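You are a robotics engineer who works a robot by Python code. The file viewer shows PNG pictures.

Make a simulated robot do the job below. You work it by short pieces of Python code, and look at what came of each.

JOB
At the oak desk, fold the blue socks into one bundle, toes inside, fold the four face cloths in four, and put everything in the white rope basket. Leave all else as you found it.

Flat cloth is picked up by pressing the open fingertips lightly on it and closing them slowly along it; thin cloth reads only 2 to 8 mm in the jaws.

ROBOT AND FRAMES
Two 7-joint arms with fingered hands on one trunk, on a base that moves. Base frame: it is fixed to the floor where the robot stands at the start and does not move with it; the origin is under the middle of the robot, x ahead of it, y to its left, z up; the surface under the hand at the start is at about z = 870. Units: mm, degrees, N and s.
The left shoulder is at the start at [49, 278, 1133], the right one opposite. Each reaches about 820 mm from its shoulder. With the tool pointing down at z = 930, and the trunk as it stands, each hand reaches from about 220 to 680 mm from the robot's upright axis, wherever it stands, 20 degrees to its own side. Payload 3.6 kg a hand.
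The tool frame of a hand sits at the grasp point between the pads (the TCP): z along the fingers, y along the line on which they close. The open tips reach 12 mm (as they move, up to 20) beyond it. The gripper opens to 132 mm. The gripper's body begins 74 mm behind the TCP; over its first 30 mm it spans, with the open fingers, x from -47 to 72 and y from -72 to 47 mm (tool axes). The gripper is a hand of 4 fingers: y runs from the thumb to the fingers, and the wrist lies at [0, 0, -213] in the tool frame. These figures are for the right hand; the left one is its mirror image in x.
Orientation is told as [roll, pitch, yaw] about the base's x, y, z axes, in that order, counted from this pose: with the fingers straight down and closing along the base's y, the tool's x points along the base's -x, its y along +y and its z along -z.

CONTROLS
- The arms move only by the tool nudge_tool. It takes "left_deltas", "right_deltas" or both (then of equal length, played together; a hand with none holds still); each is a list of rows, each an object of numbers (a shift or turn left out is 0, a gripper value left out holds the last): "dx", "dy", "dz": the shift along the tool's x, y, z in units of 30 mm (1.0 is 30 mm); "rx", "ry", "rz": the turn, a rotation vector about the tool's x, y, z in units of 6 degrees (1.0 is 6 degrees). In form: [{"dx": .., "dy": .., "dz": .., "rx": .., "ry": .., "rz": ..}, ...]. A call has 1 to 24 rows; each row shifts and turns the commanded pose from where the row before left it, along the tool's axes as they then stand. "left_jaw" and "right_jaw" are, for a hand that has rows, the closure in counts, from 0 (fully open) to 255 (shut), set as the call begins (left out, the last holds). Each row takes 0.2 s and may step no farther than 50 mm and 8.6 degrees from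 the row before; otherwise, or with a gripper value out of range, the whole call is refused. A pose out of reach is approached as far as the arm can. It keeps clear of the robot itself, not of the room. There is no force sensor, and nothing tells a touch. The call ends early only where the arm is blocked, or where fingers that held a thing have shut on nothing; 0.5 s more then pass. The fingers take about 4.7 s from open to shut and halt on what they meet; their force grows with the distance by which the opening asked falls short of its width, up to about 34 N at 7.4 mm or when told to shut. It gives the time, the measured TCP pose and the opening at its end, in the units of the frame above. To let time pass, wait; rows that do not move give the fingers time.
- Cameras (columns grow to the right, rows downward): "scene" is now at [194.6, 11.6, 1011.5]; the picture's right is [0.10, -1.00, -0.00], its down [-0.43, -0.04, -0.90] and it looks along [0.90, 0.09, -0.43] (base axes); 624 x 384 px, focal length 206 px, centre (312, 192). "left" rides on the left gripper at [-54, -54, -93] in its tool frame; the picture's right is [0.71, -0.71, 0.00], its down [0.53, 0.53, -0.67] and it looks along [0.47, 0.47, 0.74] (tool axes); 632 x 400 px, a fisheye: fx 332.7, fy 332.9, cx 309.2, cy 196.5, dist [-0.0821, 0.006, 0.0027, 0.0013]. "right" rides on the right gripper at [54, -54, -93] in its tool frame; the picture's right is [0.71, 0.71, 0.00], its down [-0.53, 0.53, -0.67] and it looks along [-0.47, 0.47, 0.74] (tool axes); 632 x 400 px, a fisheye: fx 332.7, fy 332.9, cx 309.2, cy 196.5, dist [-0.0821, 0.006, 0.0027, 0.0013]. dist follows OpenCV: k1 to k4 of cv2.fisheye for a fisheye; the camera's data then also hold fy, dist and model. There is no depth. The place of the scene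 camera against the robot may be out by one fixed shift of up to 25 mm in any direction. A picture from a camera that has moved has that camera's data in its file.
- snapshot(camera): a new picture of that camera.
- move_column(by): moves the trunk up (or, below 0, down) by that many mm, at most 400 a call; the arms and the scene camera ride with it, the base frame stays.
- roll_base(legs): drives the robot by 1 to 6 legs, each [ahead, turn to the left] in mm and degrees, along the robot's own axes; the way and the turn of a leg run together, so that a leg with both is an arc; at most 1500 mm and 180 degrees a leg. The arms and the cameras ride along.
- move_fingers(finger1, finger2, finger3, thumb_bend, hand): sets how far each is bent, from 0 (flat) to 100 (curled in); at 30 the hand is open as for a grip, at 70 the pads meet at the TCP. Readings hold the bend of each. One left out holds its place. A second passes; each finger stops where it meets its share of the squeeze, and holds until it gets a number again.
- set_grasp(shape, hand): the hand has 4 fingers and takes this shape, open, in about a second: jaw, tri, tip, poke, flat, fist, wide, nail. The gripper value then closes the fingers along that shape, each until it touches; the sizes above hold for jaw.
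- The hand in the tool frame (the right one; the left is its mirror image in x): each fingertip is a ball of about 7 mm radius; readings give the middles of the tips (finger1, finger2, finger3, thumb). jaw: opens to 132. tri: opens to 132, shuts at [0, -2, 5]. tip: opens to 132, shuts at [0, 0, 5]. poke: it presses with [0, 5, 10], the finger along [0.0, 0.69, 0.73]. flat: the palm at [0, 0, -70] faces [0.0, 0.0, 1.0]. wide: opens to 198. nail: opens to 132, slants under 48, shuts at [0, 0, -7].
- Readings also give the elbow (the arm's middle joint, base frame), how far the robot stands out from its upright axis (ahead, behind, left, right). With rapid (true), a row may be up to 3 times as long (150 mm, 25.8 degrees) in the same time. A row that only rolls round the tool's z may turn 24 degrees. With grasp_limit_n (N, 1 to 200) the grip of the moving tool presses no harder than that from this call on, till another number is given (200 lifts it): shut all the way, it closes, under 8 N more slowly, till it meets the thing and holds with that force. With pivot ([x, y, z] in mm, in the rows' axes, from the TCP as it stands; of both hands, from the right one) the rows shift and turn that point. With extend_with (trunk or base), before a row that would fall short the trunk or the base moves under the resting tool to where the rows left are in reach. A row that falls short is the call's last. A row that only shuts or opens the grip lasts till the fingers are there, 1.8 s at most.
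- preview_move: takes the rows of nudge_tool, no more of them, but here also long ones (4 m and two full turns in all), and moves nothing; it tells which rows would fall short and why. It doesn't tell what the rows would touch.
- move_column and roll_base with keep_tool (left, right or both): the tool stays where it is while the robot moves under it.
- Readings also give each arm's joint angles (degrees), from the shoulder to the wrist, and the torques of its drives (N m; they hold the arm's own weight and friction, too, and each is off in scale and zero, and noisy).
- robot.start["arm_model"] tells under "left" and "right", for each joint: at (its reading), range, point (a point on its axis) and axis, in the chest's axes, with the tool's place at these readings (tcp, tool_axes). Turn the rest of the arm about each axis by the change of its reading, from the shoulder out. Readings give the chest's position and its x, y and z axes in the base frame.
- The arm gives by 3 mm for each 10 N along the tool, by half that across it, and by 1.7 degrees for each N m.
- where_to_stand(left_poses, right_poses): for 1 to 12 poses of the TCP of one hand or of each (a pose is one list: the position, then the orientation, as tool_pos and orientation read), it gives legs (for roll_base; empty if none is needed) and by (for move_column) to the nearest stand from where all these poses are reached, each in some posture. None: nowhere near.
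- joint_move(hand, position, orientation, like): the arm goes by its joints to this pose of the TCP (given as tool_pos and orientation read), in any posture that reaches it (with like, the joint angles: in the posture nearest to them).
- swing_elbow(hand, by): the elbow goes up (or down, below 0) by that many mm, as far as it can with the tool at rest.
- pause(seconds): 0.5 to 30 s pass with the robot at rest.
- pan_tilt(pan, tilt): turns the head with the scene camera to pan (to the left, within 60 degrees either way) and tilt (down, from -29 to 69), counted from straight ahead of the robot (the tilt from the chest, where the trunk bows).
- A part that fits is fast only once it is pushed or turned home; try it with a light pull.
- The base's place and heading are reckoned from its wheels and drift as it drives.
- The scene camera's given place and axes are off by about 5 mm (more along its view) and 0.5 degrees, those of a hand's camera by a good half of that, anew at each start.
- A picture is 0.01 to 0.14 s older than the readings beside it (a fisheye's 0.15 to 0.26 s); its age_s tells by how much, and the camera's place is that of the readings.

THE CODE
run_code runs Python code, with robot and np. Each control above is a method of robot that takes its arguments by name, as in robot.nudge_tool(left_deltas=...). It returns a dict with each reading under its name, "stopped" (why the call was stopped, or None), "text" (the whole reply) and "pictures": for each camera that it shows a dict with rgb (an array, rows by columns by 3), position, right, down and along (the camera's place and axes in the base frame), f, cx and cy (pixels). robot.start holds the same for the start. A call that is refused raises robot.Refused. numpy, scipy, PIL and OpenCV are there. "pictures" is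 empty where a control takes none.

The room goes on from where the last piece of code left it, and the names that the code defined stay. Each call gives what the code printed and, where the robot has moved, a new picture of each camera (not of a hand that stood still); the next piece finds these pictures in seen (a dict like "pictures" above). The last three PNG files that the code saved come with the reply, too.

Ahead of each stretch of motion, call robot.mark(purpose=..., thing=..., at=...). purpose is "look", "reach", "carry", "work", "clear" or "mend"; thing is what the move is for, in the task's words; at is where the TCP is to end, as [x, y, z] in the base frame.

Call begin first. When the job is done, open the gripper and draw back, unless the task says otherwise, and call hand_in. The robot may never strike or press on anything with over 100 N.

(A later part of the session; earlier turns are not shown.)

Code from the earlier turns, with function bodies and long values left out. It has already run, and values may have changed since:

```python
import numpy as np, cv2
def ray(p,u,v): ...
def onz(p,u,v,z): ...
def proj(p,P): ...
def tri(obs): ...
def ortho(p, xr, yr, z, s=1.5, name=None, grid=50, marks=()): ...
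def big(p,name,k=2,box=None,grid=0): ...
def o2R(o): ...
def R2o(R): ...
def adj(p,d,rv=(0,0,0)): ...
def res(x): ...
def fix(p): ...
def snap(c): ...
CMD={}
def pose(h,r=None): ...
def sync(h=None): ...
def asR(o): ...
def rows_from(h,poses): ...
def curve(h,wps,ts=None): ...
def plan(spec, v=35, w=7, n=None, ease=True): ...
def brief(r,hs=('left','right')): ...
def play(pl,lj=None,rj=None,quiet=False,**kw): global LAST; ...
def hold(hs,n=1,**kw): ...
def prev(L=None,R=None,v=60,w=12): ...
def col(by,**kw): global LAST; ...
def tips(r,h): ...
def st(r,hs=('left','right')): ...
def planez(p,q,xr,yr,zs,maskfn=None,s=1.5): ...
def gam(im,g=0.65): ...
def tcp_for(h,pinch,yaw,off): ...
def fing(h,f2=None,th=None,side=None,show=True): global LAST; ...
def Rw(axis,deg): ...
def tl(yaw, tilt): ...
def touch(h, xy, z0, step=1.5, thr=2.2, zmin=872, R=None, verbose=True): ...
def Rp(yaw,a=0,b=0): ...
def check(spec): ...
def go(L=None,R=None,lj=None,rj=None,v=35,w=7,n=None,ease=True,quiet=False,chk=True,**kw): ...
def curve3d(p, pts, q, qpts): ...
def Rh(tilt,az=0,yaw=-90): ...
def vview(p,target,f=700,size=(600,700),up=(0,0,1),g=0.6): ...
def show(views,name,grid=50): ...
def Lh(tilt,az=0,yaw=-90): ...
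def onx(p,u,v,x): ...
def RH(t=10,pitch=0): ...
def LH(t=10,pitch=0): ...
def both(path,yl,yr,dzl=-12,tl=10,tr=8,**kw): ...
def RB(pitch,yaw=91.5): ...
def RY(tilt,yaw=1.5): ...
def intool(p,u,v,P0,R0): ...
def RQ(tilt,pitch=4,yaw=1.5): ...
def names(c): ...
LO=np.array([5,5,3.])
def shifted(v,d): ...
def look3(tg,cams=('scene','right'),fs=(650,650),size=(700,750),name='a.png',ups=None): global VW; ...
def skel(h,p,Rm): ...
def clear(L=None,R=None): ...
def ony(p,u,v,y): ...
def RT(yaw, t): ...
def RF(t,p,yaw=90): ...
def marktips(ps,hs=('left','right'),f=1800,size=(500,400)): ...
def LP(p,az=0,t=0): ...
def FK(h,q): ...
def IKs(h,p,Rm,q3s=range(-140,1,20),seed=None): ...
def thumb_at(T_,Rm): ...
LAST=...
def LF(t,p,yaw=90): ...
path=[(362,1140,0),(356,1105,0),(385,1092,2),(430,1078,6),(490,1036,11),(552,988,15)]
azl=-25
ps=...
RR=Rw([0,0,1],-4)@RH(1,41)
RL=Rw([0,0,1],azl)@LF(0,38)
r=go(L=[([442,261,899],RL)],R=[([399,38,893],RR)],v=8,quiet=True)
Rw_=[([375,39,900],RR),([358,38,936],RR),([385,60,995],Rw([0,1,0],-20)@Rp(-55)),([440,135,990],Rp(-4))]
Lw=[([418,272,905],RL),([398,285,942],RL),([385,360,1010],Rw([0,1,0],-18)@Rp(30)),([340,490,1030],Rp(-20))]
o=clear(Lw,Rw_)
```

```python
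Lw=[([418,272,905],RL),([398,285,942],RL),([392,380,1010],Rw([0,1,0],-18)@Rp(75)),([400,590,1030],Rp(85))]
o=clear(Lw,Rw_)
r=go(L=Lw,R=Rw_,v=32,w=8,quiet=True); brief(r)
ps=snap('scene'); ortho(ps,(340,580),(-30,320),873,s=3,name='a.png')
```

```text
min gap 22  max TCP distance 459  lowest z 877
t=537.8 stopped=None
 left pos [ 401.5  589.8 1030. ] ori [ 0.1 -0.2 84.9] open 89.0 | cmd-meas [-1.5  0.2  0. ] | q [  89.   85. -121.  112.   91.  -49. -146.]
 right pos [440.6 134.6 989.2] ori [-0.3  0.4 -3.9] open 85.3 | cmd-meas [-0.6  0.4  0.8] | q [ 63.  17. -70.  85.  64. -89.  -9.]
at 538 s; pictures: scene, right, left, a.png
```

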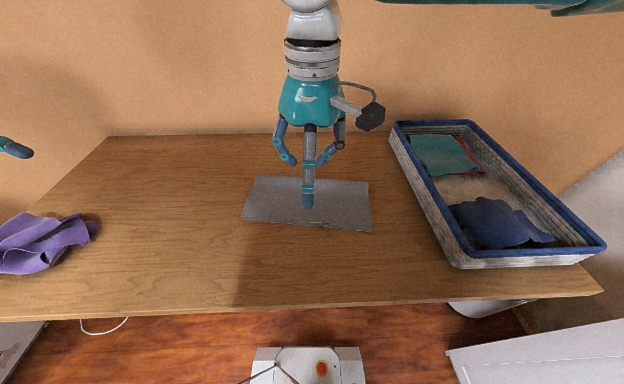

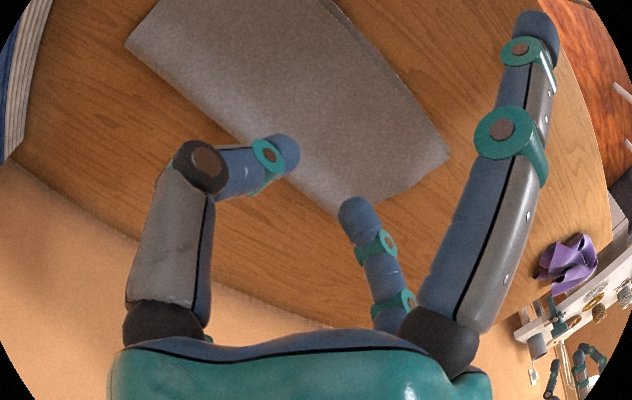

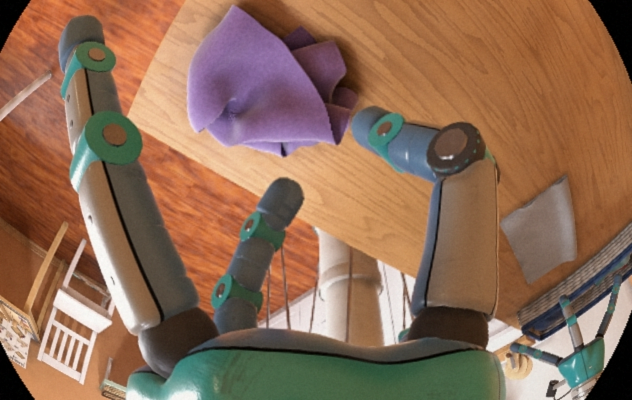

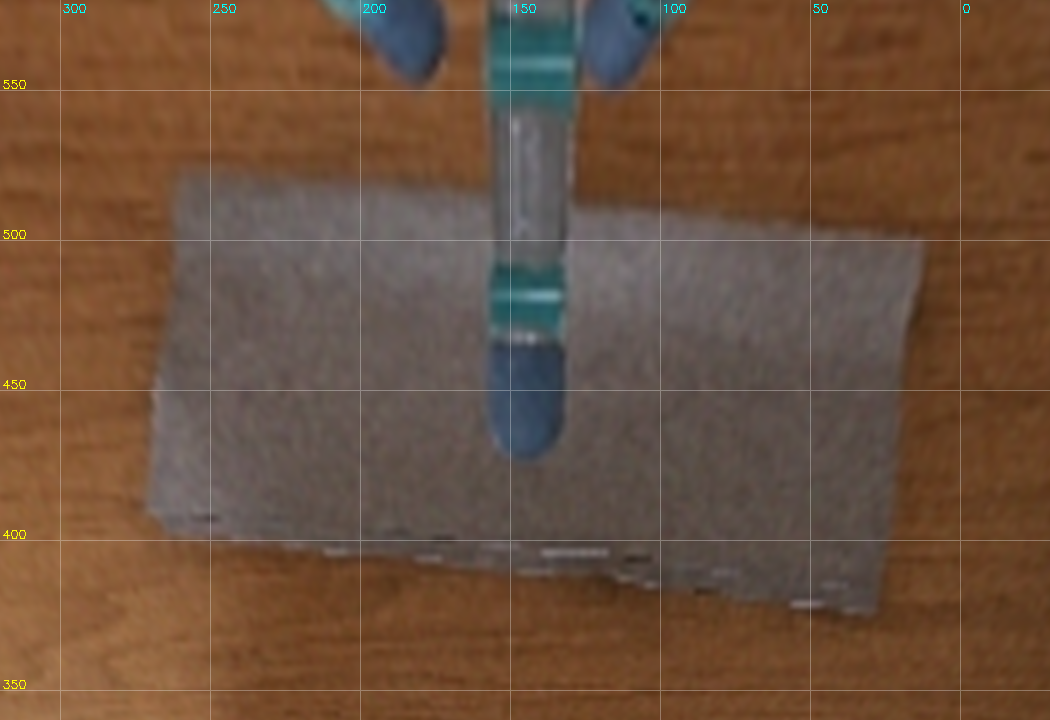

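```python
robot.mark(purpose='reach',thing='grey face cloth',at=[448,142,879])
fing('right',56,56,0,show=False)
Rg=Rp(-5.5)
r=go(R=[([447,141,930],Rg),([448,142,895],Rg),([448,142,879],Rg)],v=20,quiet=True); st(r,['right'])
if r['right_tool_pos'][2]-879<1.5:
    r=touch('right',(448,142),878,step=1,thr=1.8,zmin=876)
fing('right',76,76,0)
tp=np.array(LAST['right_fingertips']); held=np.linalg.norm(tp[1]-tp[3])>12
look3([448,142,885],cams=('scene','right'),fs=(1100,400),size=(750,450),name='b.png')
if held:
    robot.mark(purpose='work',thing='grey face cloth',at=[470,50,1020])
    r=go(R=[([448,142,930],Rg),([450,137,995],Rg),([470,50,1020],RQ(3,0))],v=20,quiet=True); brief(r,['right'])
    look3([470,50,965],cams=('scene','right'),fs=(1200,400),size=(750,600));
```

```text
right cmd z 879.0 meas [448.5 141.8 881.2] ori [-0.2 -0.1 -5.3] open 89.1 tips [ 0.8 28.8  4.8] [  0.5 -29.3   4.6] tq [9.07, 0.4, 2.39, 1.31, 0.0, -0.03, 0.08]
t 541.7 right open 84.6 bend [0.0, 68.0, 0.0, 71.0] tips [[97.3, -0.6, -10.8], [-0.5, 11.2, 4.2], [-98.3, 0.2, -12.7], [-0.3, -4.0, 2.9]] pos [448.6, 142.2, 881.5] None
t=544.5 stopped=None
 right pos [ 470.7   49.7 1019.3] ori [2.6 0.4 1.3] open 84.8 | cmd-meas [-0.7  0.3  0.7] | q [ 61.  32. -65.  94.  69. -88. -22.]
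at 545 s; pictures: scene, right, b.png, a.png
```

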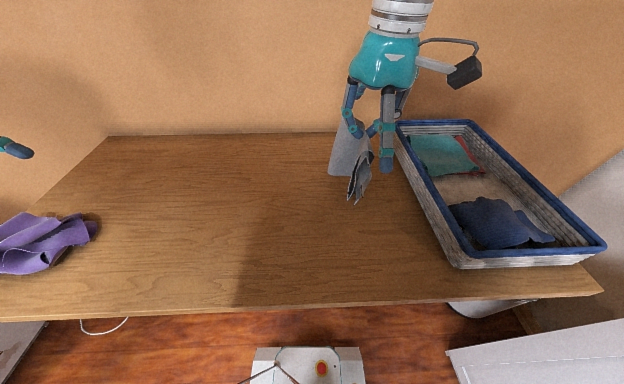

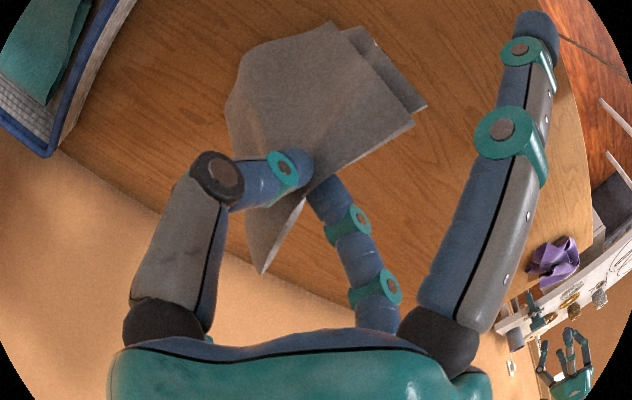

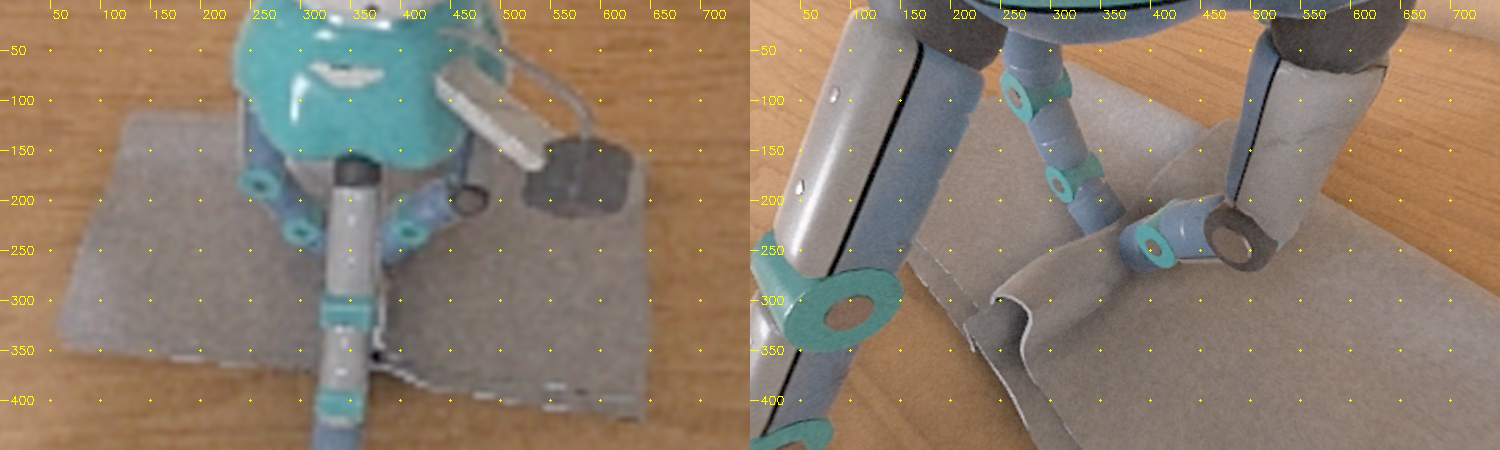

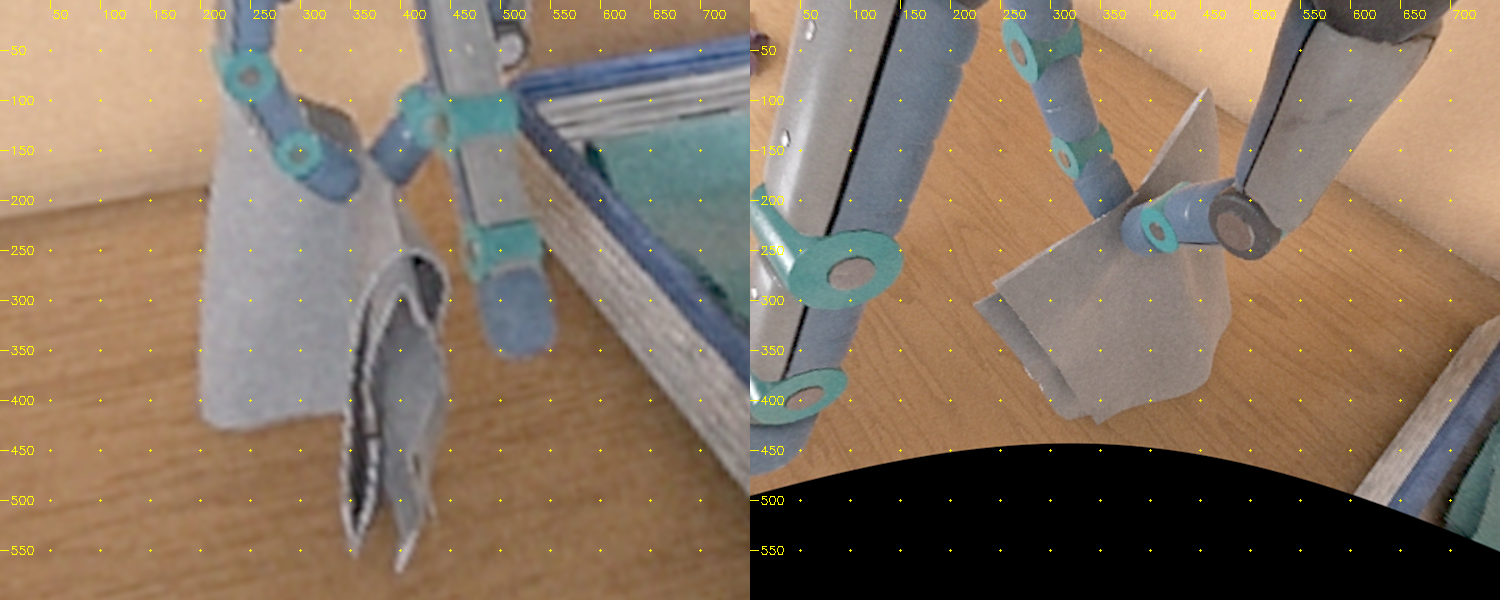

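```python
robot.mark(purpose='carry',thing='grey face cloth',at=[488,-226,924])
wp=[([482,-17,1003],RQ(4,0)),([486,-52,986],RQ(10,0)),([487,-94,965],RQ(22,0)),([488,-134,947],RQ(32,0)),([488,-178,934],RQ(33,0)),([488,-226,924],RQ(36,0))]
r=go(R=wp,v=20,w=6,quiet=True); brief(r,['right'])
look3([480,-185,890],cams=('scene','right'),fs=(1300,380),size=(800,600));
```

```text
t=550.3 stopped=None
 right pos [ 487.6 -227.1  924.9] ori [35.7 -0.8  1. ] open 84.8 | cmd-meas [ 0.4  1.1 -0.9] | q [ 32.  54. -44.  62. 106. -70. -98.]
at 550 s; pictures: scene, right, a.png
```

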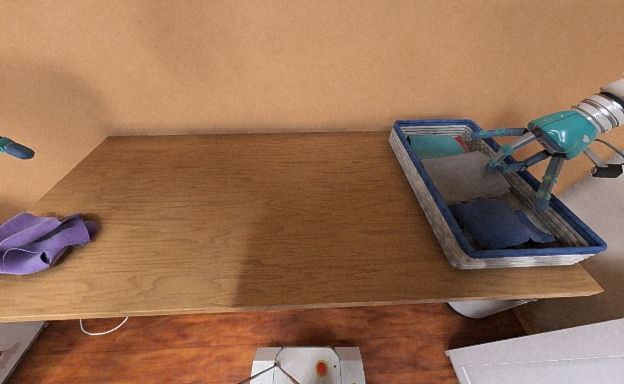

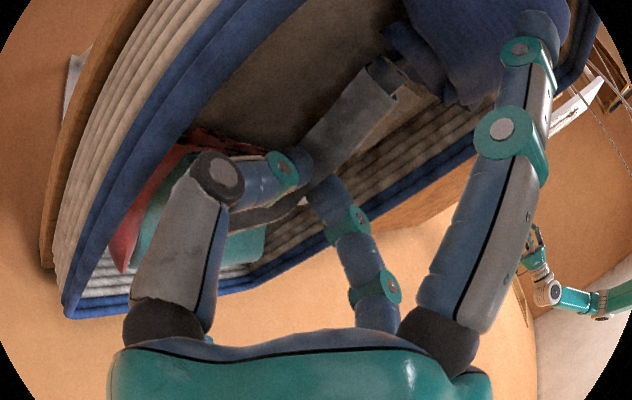

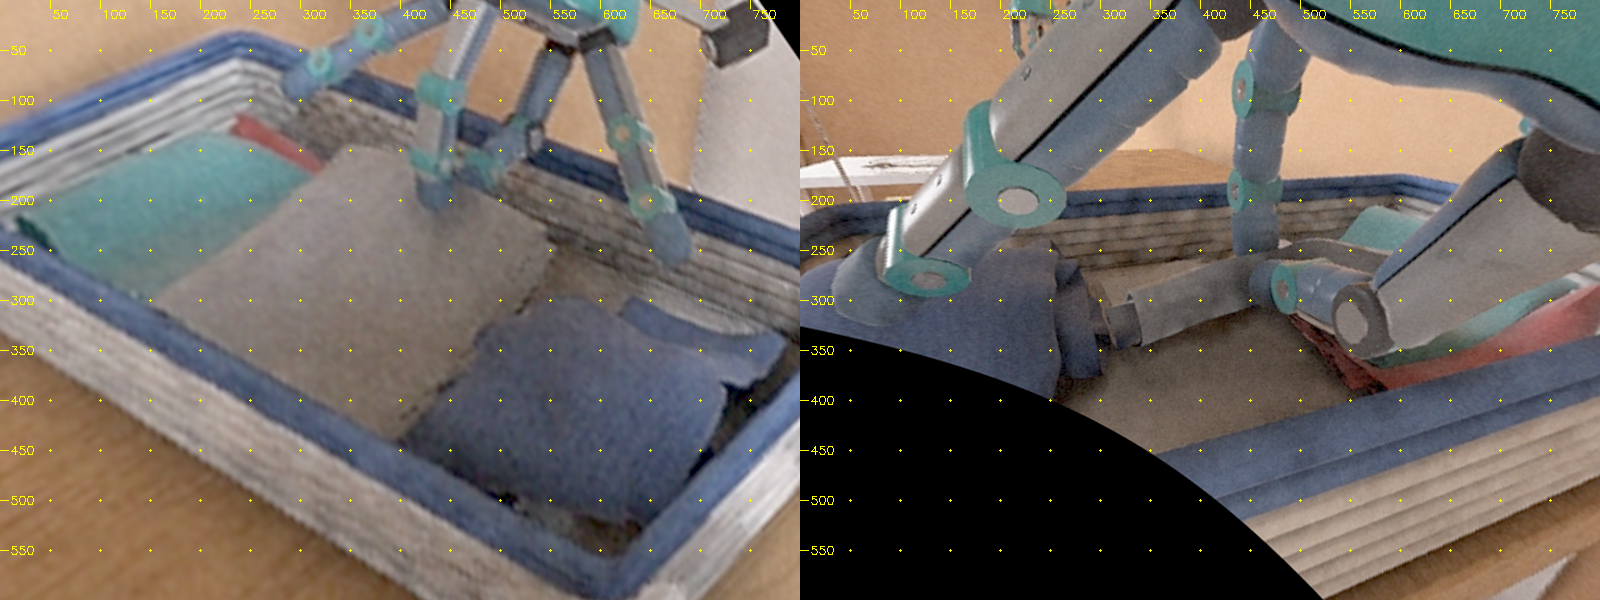

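```python
r=go(R=[([488,-228,921],RQ(37,0))],v=10,w=5,quiet=True)
robot.mark(purpose='clear',thing='grey face cloth',at=[470,-150,1045])
fing('right',60,74,0,show=False)
r=go(R=[([488,-240,932],RQ(36,0)),([486,-244,960],RQ(28,0)),([480,-215,1005],Rh(18,0,-25)),([470,-150,1045],Rh(15,0,-65))],v=22,w=7,quiet=True)
brief(r,['right'])
look3([460,-185,885],cams=('scene','right'),fs=(1200,650),size=(800,700),ups=[(0,0,1),(1,0,0)]);
```

```text
t=555.3 stopped=None
 right pos [ 470.  -150.  1045.6] ori [  6.1  13.4 -64.4] open 84.3 | cmd-meas [ 0.  -0.  -0.6] | q [ 45.  64. -51. 102.  86. -77.  16.]
at 555 s; pictures: scene, right, a.png
```

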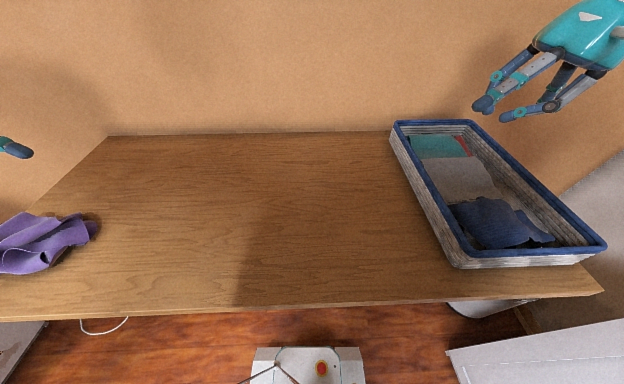

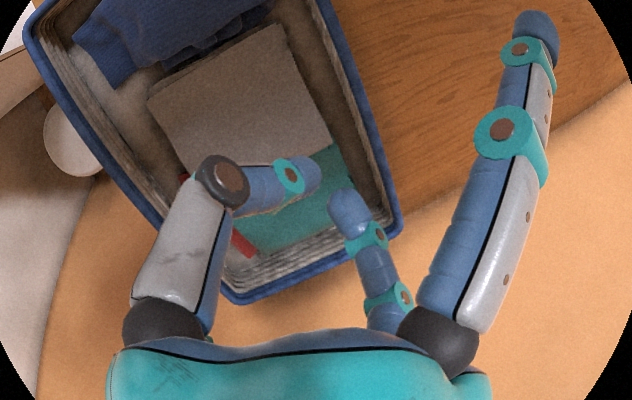

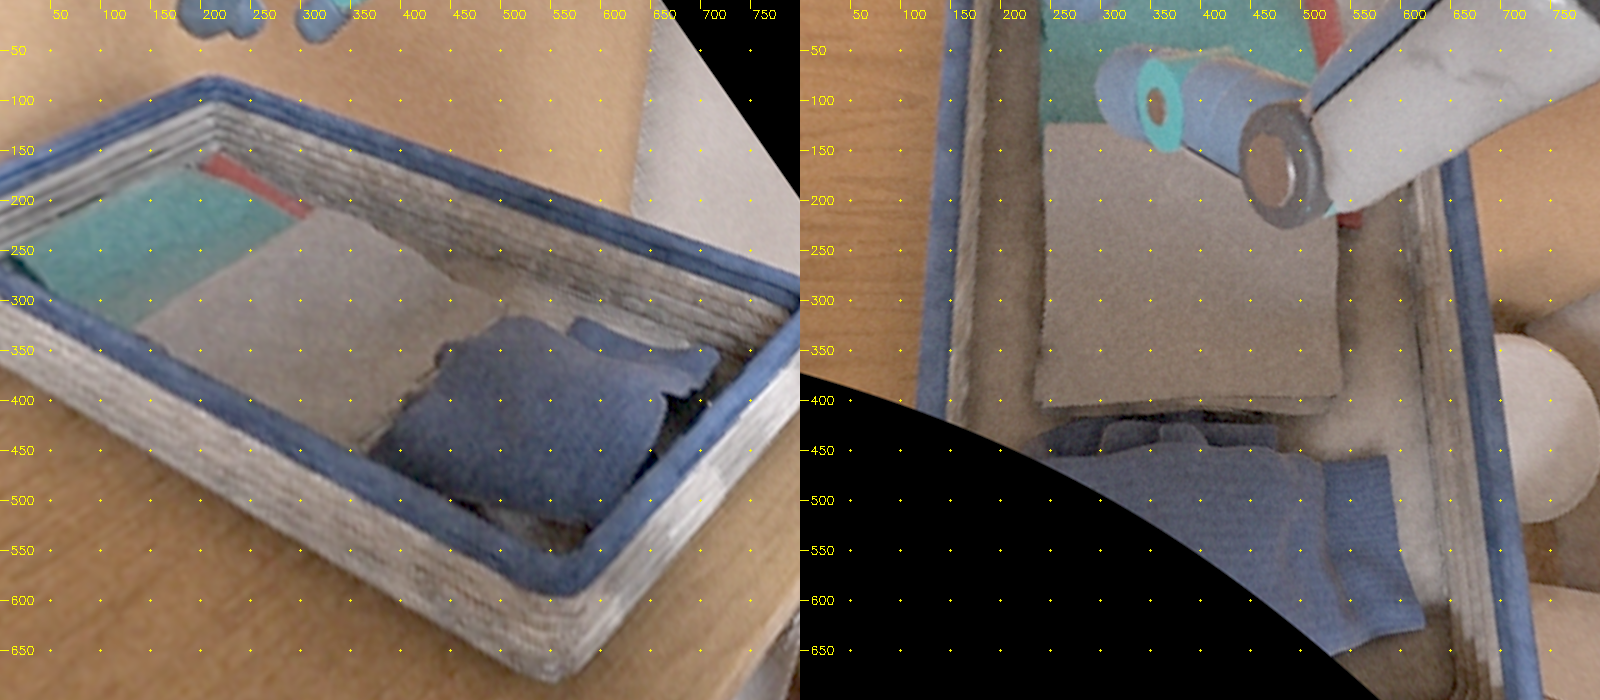

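```python
look3([360,600,890],cams=('scene','left'),fs=(2000,1000),size=(850,700));
p1,p2=VW; print(p2['position'])
pl=snap('left'); ortho(pl,(250,480),(490,720),885,s=3.3,name='b.png',grid=20)
```

```text
[ 460.9  636.9 1122.1]
at 555 s; pictures: a.png, b.png
```

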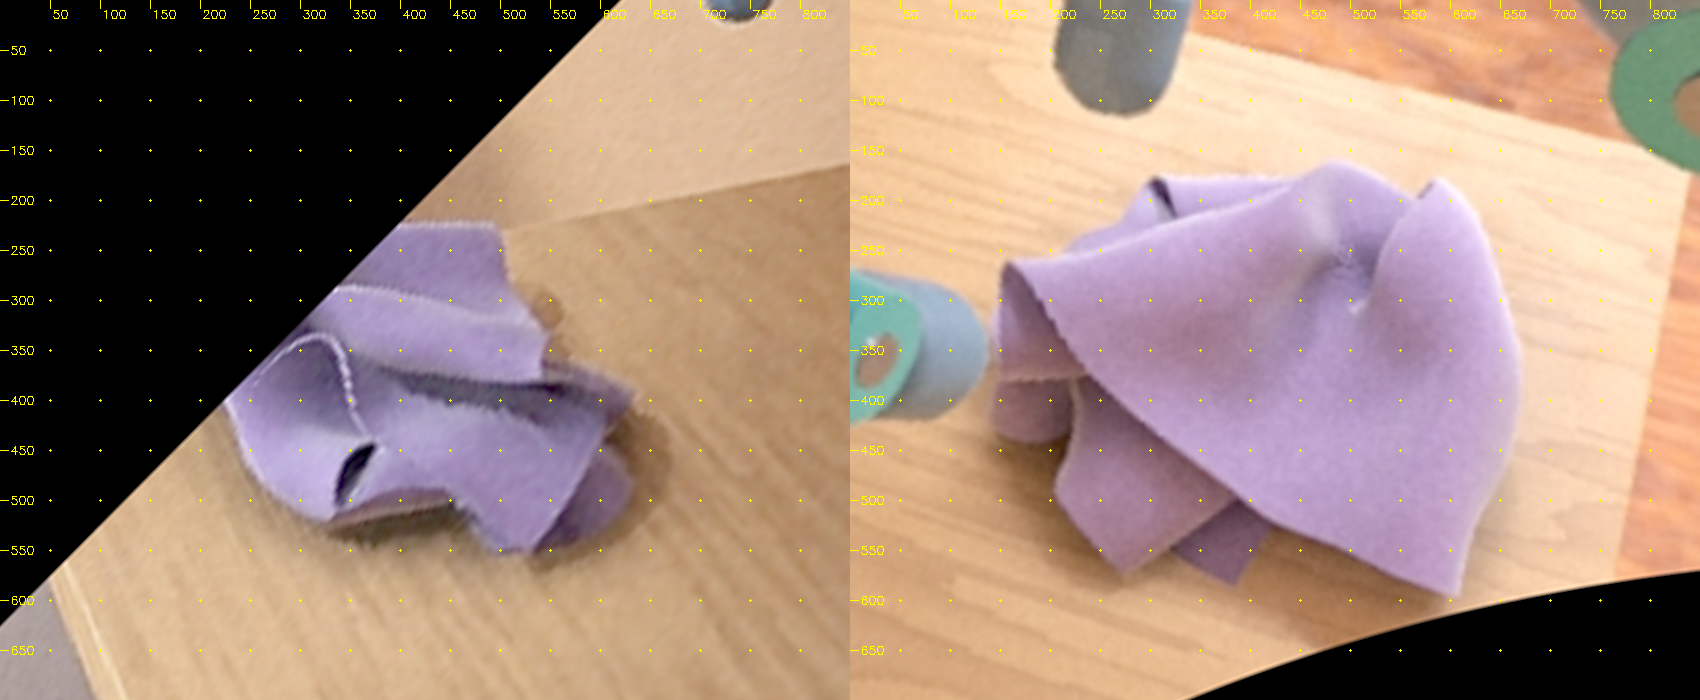

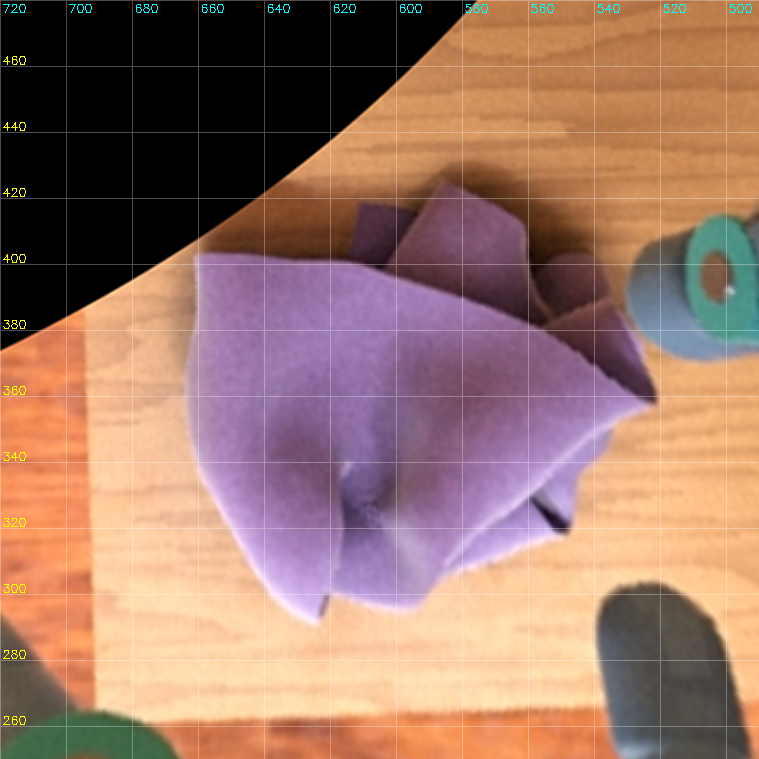

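```python
p1s=shifted(p1,LO)
for n,a,b in [('top corner',(497,225),(608,595)),('mid corner',(633,398),(276,573)),('pleat tip',(541,378),(157,263))]:
    print(n,tri([(p1s,*a),(p2,*b)]))
curve3d(p2,[(608,595),(550,574),(490,550),(420,520)],p1s,[(497,225),(505,262),(515,298),(545,330),(541,378)]);
curve3d(p2,[(612,570),(620,535),(640,490)],p1s,[(497,225),(450,223),(400,222)]);
pr=snap('right'); big(pl,'a.png',2)
print(onz(pl,5,110,0),onz(pl,48,77,0),onz(pl,5,110,400),onz(pl,48,77,400))
for az in (0,-15,-30):
  for t in (50,65):
    Rm=Rw([0,0,1],az)@Rw([1,0,0],-t)@o2R([0,0,180])
    print(az,t,[(q.round().tolist(),FK('left',q)[2].round().tolist()) for q in IKs('left',np.array([398,645,915.]),Rm,q3s=[-110,-70])])
```

```text
top corner (array([407.9, 658.8, 899.8]), [1.8, 1.8])
mid corner (array([423.1, 584.1, 875.7]), [0.1, 0.1])
pleat tip (array([373.1, 539.3, 920.6]), [0.7, 0.7])
  (608, 595) (array([407.9, 658.8, 899.8]), [1.8, 1.8])
  (550, 574) (array([406. , 646.5, 899.3]), [0.0, 0.0])
  (490, 550) (array([403.7, 632.1, 892.2]), [0.0, 0.0])
  (420, 520) (array([402.6, 614.3, 891.8]), [0.0, 0.0])
  (612, 570) (array([400.8, 659. , 900.8]), [0.0, 0.0])
  (620, 535) (array([393.3, 658.4, 902.8]), [0.0, 0.0])
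  (640, 490) (array([382.3, 659.7, 904.5]), [0.0, 0.0])
[-917.5 1732.4    0. ] [-523.8 1405.2    0. ] [-426.1 1341.9  400. ] [-172.8 1131.3  400. ]
0 50 [([46.0, 63.0, -110.0, 39.0, 2.0, 78.0, 34.0], [235.0, 678.0, 1253.0]), ([33.0, 63.0, -70.0, 39.0, -30.0, 81.0, 45.0], [203.0, 686.0, 1227.0]), ([33.0, 63.0, -70.0, 39.0, 150.0, -81.0, -135.0], [203.0, 686.0, 1227.0])]
0 65 []
-15 50 []
-15 65 []
-30 50 []
-30 65 []
at 555 s; pictures: a.png
```

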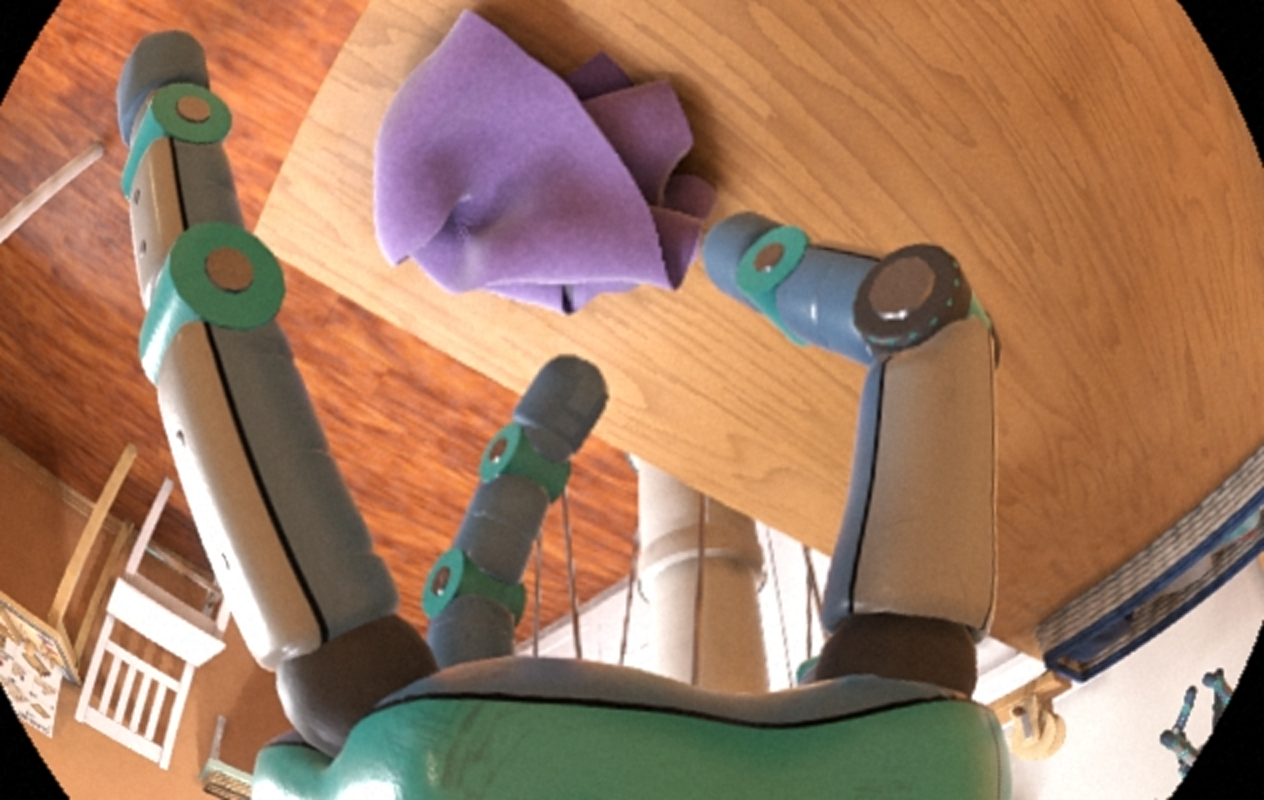

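```python
def LG(t,az=0): return Rw([0,0,1],az)@Rw([1,0,0],-t)@o2R([0,0,180])
for P_,Rm in [([400,680,975],LG(30,-10)),([400,685,905],LG(40,-12)),([396,645,903],LG(40,-12))]:
    print(P_); 
    sols=[q for q in IKs('left',np.array(P_,float),Rm,q3s=[-120,-100,-80]) if q[5]>0]
    for q in sols: print('  ',q.round(),FK('left',q)[2].round())
    if P_[2]==975: S_=sols
qa=np.array(LAST['left_joint angles']); qb=S_[1]
for s in np.linspace(0,1,11):
    p_,R_,e_=FK('left',qa+(qb-qa)*s); A_,ra=skel('left',p_,R_)
    print(round(s,1),p_.round(),R_[:,2].round(2),'low',(A_[:,2]-ra).min().round(),'xmax',(A_[:,0]+ra).max().round())
print(R2o(LG(30,-10)))
```

```text
[400, 680, 975]
   [  67.   78. -120.   66.  -21.   60.   43.] [ 228.  704. 1362.]
   [  56.   80. -100.   67.  -34.   63.   50.] [ 207.  715. 1344.]
   [ 44.  80. -80.  67. -45.  68.  56.] [ 188.  721. 1323.]
[400, 685, 905]
   [  48.   54. -120.   20.   -1.   86.   27.] [ 257.  647. 1226.]
   [  45.   55. -100.   20.  -19.   87.   31.] [ 251.  650. 1222.]
   [ 41.  55. -80.  20. -37.  88.  34.] [ 245.  652. 1217.]
[396, 645, 903]
   [  55.   62. -120.   46.   -5.   70.   31.] [ 257.  671. 1276.]
   [  47.   64. -100.   46.  -22.   72.   37.] [ 237.  681. 1264.]
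   [ 39.  64. -80.  46. -37.  75.  43.] [ 219.  686. 1247.]
0.0 [ 400.  590. 1031.] [ 0.  0. -1.] low 1016.0 xmax 489.0
0.1 [ 463.  609. 1029.] [ 0.2  0.  -1. ] low 1013.0 xmax 510.0
0.2 [ 516.  621. 1036.] [ 0.5 -0.  -0.9] low 1019.0 xmax 551.0
0.3 [ 554.  625. 1048.] [ 0.6 -0.1 -0.8] low 1010.0 xmax 593.0
0.4 [ 575.  622. 1058.] [ 0.7 -0.2 -0.7] low 1000.0 xmax 614.0
0.5 [ 580.  615. 1060.] [ 0.7 -0.3 -0.7] low 989.0 xmax 619.0
0.6 [ 569.  609. 1054.] [ 0.6 -0.4 -0.6] low 976.0 xmax 614.0
0.7 [ 543.  610. 1038.] [ 0.5 -0.5 -0.7] low 962.0 xmax 602.0
0.8 [ 504.  621. 1016.] [ 0.3 -0.6 -0.7] low 954.0 xmax 583.0
0.9 [456. 644. 993.] [ 0.1 -0.6 -0.8] low 957.0 xmax 553.0
1.0 [400. 680. 975.] [-0.1 -0.5 -0.9] low 957.0 xmax 508.0
[ 30.   0. 170.]
at 555 s; pictures: none, as the robot has not moved
```

```python
robot.mark(purpose='reach',thing='purple face cloth',at=[396,641,899])
r=robot.joint_move(hand='left',position=[400,680,975],orientation=[30,0,170],like=[56,80,-100,67,-34,63,50]); LAST=r
print(r['stopped'],r['left_tool_pos'],r['left_orientation'],r['left_joint angles'])
CMD['left']=(np.array([400,680,975.]),LG(30,-10))
fing('left',46,68,0)
Rg=LG(40,-12); th=np.array(LAST['left_fingertips'][3])
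r=go(L=[thumb_at([402,680,925],LG(36,-11)),thumb_at([401,674,892],Rg)],v=20,w=6,quiet=True); brief(r,['left']); print(tips(r,'left'))
pl=snap('left'); p3=vview(pl,[400,650,897],f=700,size=(900,650)); show([p3],'a.png')
```

```text
None [400.0, 680.7, 974.4] [30.2, 0.0, 170.2] [55.8, 80.8, -99.8, 67.0, -33.6, 63.6, 50.5]
t 560.9 left open 85.2 bend [0.0, 47.0, 0.0, 68.0] tips [[-97.6, -0.6, -11.0], [0.2, 45.0, 5.0], [98.7, -0.1, -12.0], [0.5, -10.2, 5.4]] pos [400.2, 680.4, 974.5] None
t=562.4 stopped=None
 left pos [399.8 669.9 901.9] ori [ 40.    0.  168.1] open 85.2 | cmd-meas [-0.2 -0.   0.8] | q [ 44.  61. -95.  34. -24.  79.  35.]
[[305.9 697.4 909.9]
 [392.3 632.2 928.3]
 [498.  657.2 911. ]
 [401.2 674.  891.2]]
at 562 s; pictures: scene, left, a.png
```

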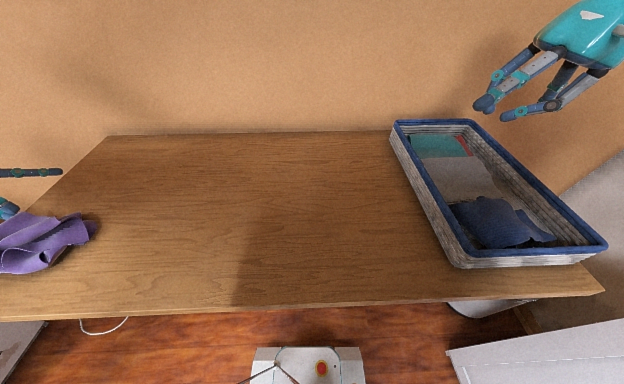

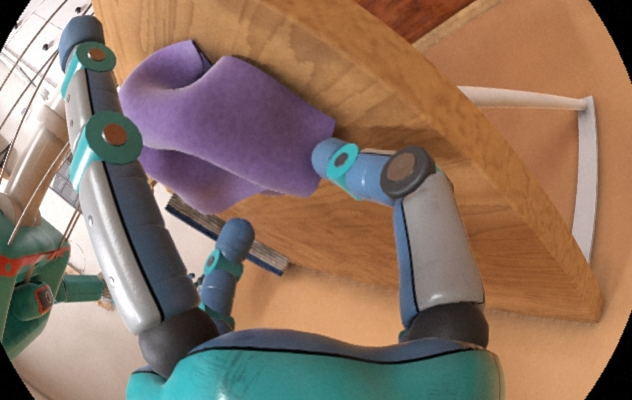

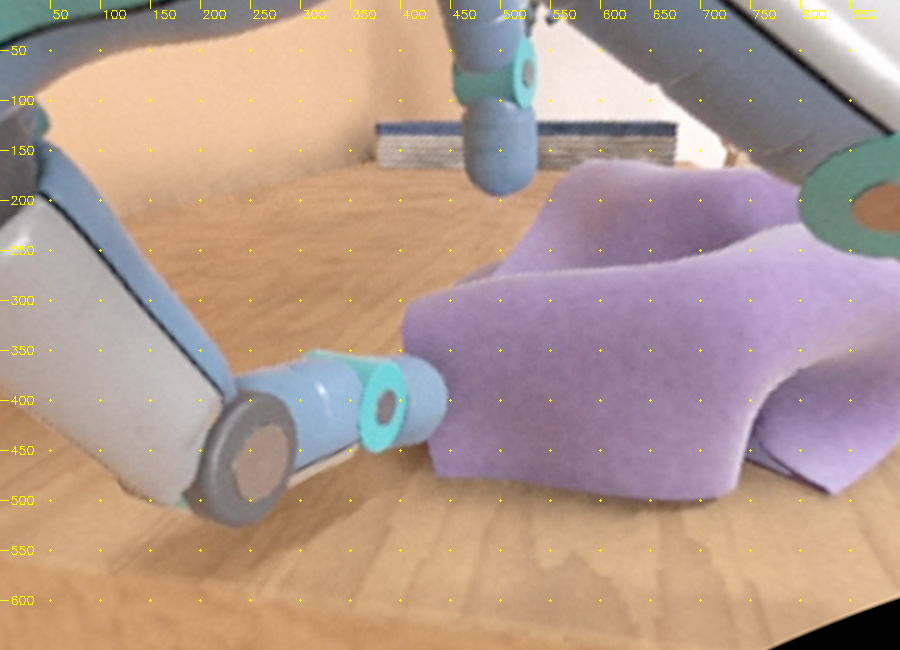

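```python
print(p3['position'])
print('corner on desk',onz(p3,437,476,874),onz(p3,733,491,874))
print('fold',tri([(p2,608,595),(p3,403,325)]),tri([(p2,608,595),(p3,410,300)]))
curve3d(p2,[(590,590),(550,574),(520,562),(490,550),(420,520),(350,462),(270,395)],p3,[(403,325),(410,299),(450,286),(470,275),(497,263),(525,230),(550,185)]);
for az,t in [(-90,35),(-75,35),(-60,35),(-60,30),(-45,35)]:
    print(az,t,[q.round().tolist() for q in IKs('left',np.array([396,660,905.]),LG(t,az),q3s=[-110,-80]) if q[5]>0])
```

```text
[368.7 778.8 937.9]
corner on desk [397.9 668.8 874. ] [346.2 661.6 874. ]
fold (array([406.4, 659.9, 899.5]), [0.2, 0.2]) (array([406.3, 659.1, 903.9]), [0.9, 0.9])
  (590, 590) (array([407. , 655.6, 901.5]), [0.0, 0.0])
  (550, 574) (array([406.6, 646.3, 901.8]), [0.0, 0.0])
  (520, 562) (array([406.1, 639.3, 900.9]), [0.0, 0.0])
  (490, 550) (array([405.7, 632.2, 899.9]), [0.0, 0.0])
  (420, 520) (array([404.3, 615. , 898.6]), [0.0, 0.0])
  (350, 462) (array([397.7, 595.3, 901.3]), [0.0, 0.0])
  (270, 395) (array([391.9, 574.1, 911.3]), [0.0, 0.0])
-90 35 [[61.0, 52.0, -110.0, 47.0, -61.0, 80.0, -2.0], [50.0, 53.0, -80.0, 47.0, -84.0, 91.0, 1.0]]
-75 35 [[59.0, 52.0, -110.0, 40.0, -51.0, 82.0, 3.0], [49.0, 53.0, -80.0, 40.0, -75.0, 91.0, 7.0]]
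-60 35 [[57.0, 53.0, -110.0, 36.0, -42.0, 83.0, 9.0], [48.0, 54.0, -80.0, 36.0, -67.0, 90.0, 14.0]]
-60 30 [[59.0, 59.0, -110.0, 49.0, -46.0, 73.0, 14.0], [47.0, 60.0, -80.0, 49.0, -68.0, 82.0, 20.0]]
-45 35 [[55.0, 56.0, -110.0, 37.0, -34.0, 80.0, 17.0], [46.0, 57.0, -80.0, 37.0, -58.0, 87.0, 23.0]]
at 562 s; pictures: none, as the robot has not moved
```

```python
fing('left',36,68,0,show=False)
th=np.array(LAST['left_fingertips'][3]); Rg=LG(31,-58)
Lw=[thumb_at([416,676,898],LG(34,-30)),thumb_at([421,657,888],Rg),thumb_at([406,648,886],Rg),thumb_at([394,641,887],Rg),thumb_at([393,645,910],Rg),thumb_at([392,668,914],Rg)]
clear(Lw,None)
r=go(L=Lw,v=12,w=6,quiet=True); brief(r,['left']); print(tips(r,'left'))
pl=snap('left'); p4=vview(pl,[395,662,912],f=700,size=(900,650)); show([p4],'a.png'); print(p4['position'])
```

```text
min gap 625  max TCP distance 835  lowest z 878
t=567.3 stopped=None
 left pos [387.2 665.8 923.7] ori [ 31.1  -0.1 122.1] open 85.2 | cmd-meas [-0.5 -0.5  0.2] | q [  58.   64. -105.   54.  -49.   75.   18.]
[[340.6 751.8 933. ]
 [338.9 635.8 950.2]
 [445.  585.5 933.8]
 [392.5 668.6 913.8]]
[439.2 760.2 974.8]
at 567 s; pictures: scene, left, a.png
```

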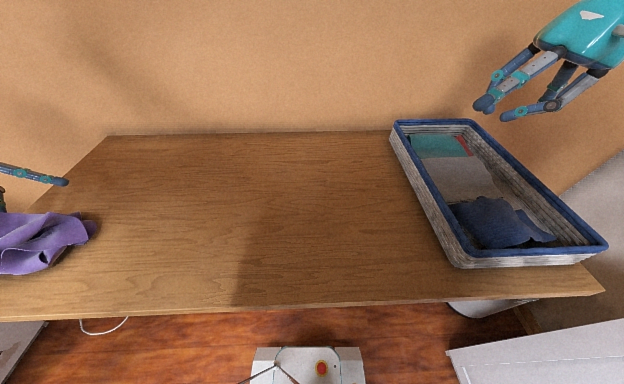

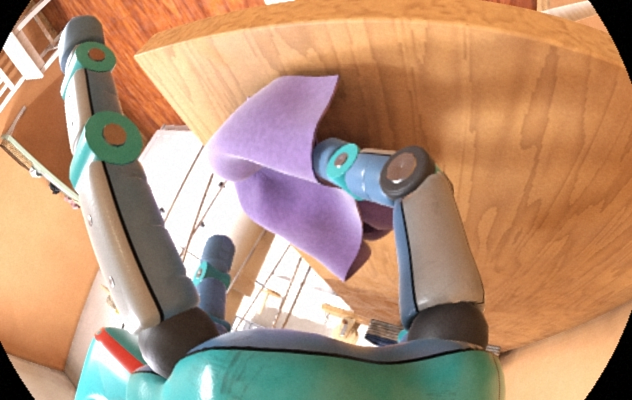

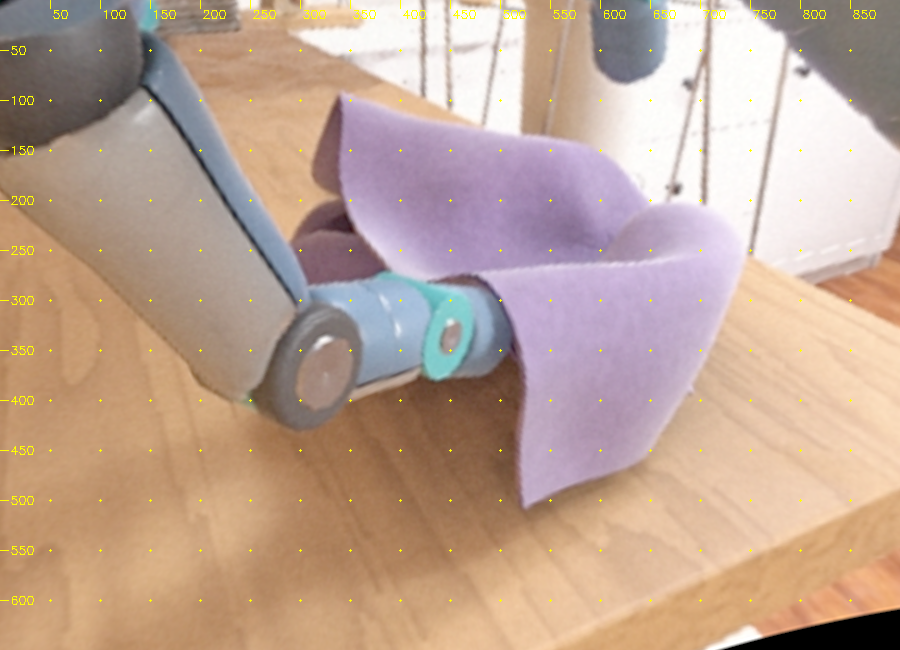

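```python
r=go(L=[thumb_at([384,667,912],Rg)],v=8,quiet=True)
pl=snap('left'); p4=vview(pl,[385,665,912],f=700,size=(700,550))
fing('left',71,None,None)
pl=snap('left'); p5=vview(pl,[385,665,912],f=700,size=(700,550)); show([p4,p5],'a.png')
```

```text
t 569.6 left open 85.2 bend [0.0, 61.0, 0.0, 68.0] tips [[-97.6, -0.6, -11.0], [0.0, 19.1, 7.5], [98.7, -0.1, -12.0], [0.5, -10.2, 5.4]] pos [379.5, 664.7, 921.4] None
at 570 s; pictures: scene, left, a.png
```

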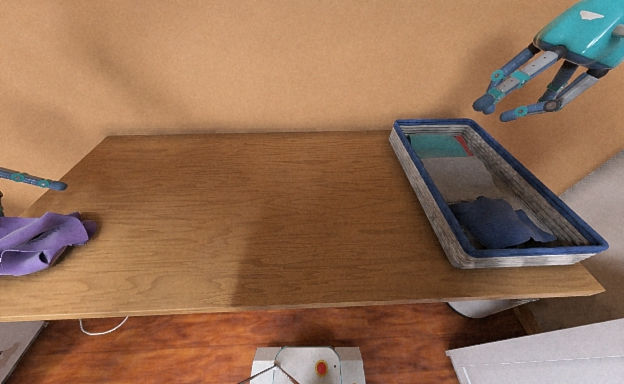

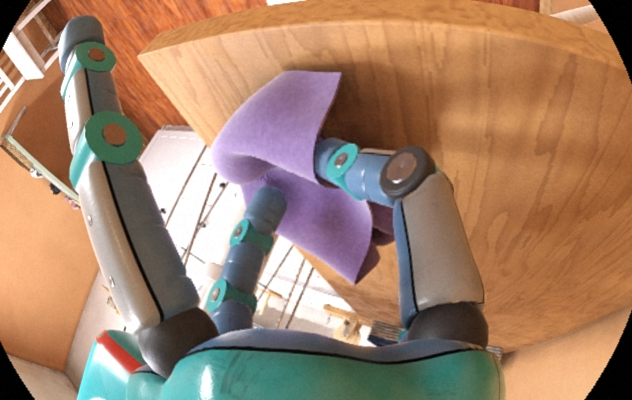

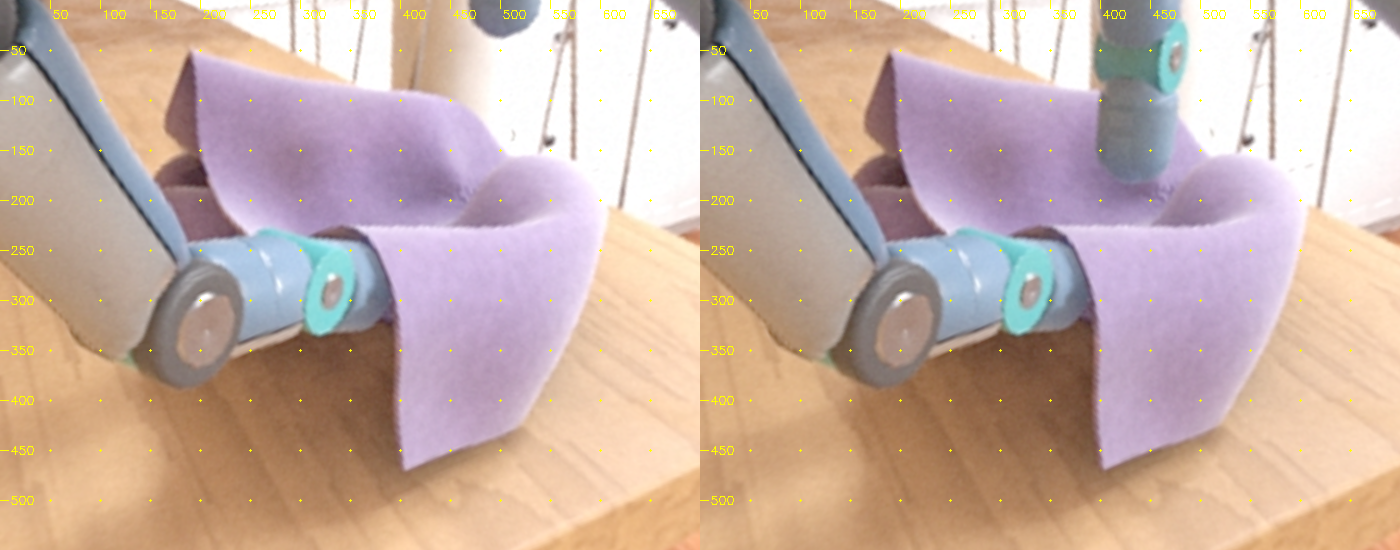

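```python
fing('left',76,74,None)
pl=snap('left'); p5=vview(pl,[382,665,915],f=800,size=(800,600)); show([p5],'a.png')
```

```text
t 570.6 left open 84.6 bend [0.0, 70.0, 0.0, 69.0] tips [[-97.6, -0.6, -11.0], [-0.4, 7.1, 4.0], [98.7, -0.1, -12.0], [0.1, -5.0, 4.3]] pos [379.5, 664.8, 921.4] None
at 571 s; pictures: scene, a.png
```

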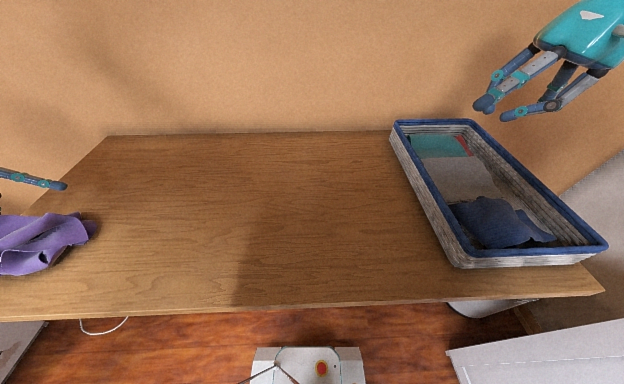

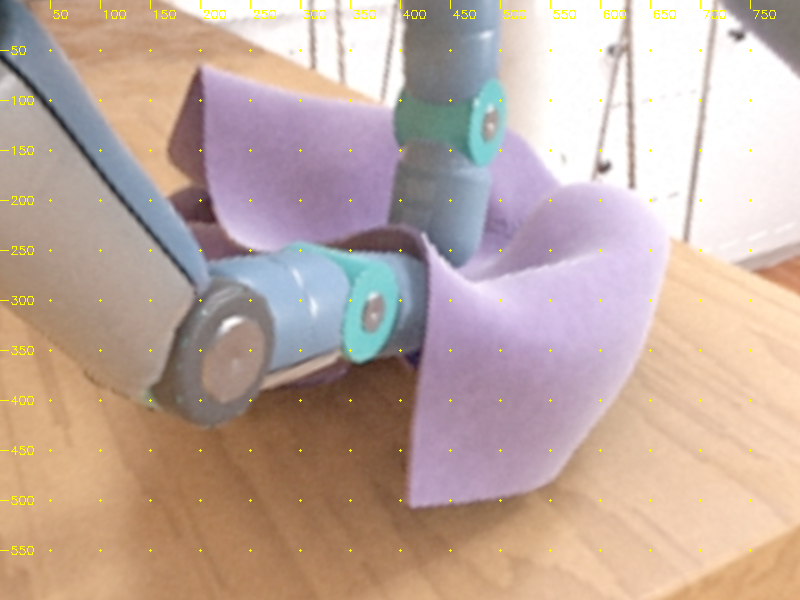

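```python
robot.mark(purpose='carry',thing='purple face cloth',at=[480,230,1275])
Lw=[([388,650,1010],LG(18,-70)),([425,470,1170],LF(4,12,55)),([480,230,1275],LF(0,28,0))]
Rw_=[([465,-110,1070],Rh(40,0,-78)),([458,-50,1088],Rh(68,0,-88)),([455,30,1100],Rh(86))]
clear(Lw,Rw_)
r=go(L=Lw,R=Rw_,v=32,w=8,quiet=True)
fing('right',58,67,0,show=False); r=robot.pause(seconds=1.5); LAST=r; brief(LAST)
look3([470,205,1100],cams=('scene','right','left'),fs=(750,750,650),size=(560,750),ups=[(0,0,1),(0,0,1),(1,0,0)]);
```

```text
min gap 171  max TCP distance 823  lowest z 914
t=578.6 stopped=None
 left pos [ 479.5  230.5 1275.1] ori [ -0.2 -28.    0.2] open 84.8 | cmd-meas [ 0.5 -0.5 -0.1] | q [114.  46. -89. 114. -94.  76.   4.]
 right pos [ 456.    29.7 1098.8] ori [ -1.5  85.6 -91.3] open 85.5 | cmd-meas [-1.   0.3  1.2] | q [ 24.  41. -33.  90. 132. -59.   2.]
at 580 s; pictures: scene, right, left, a.png
```

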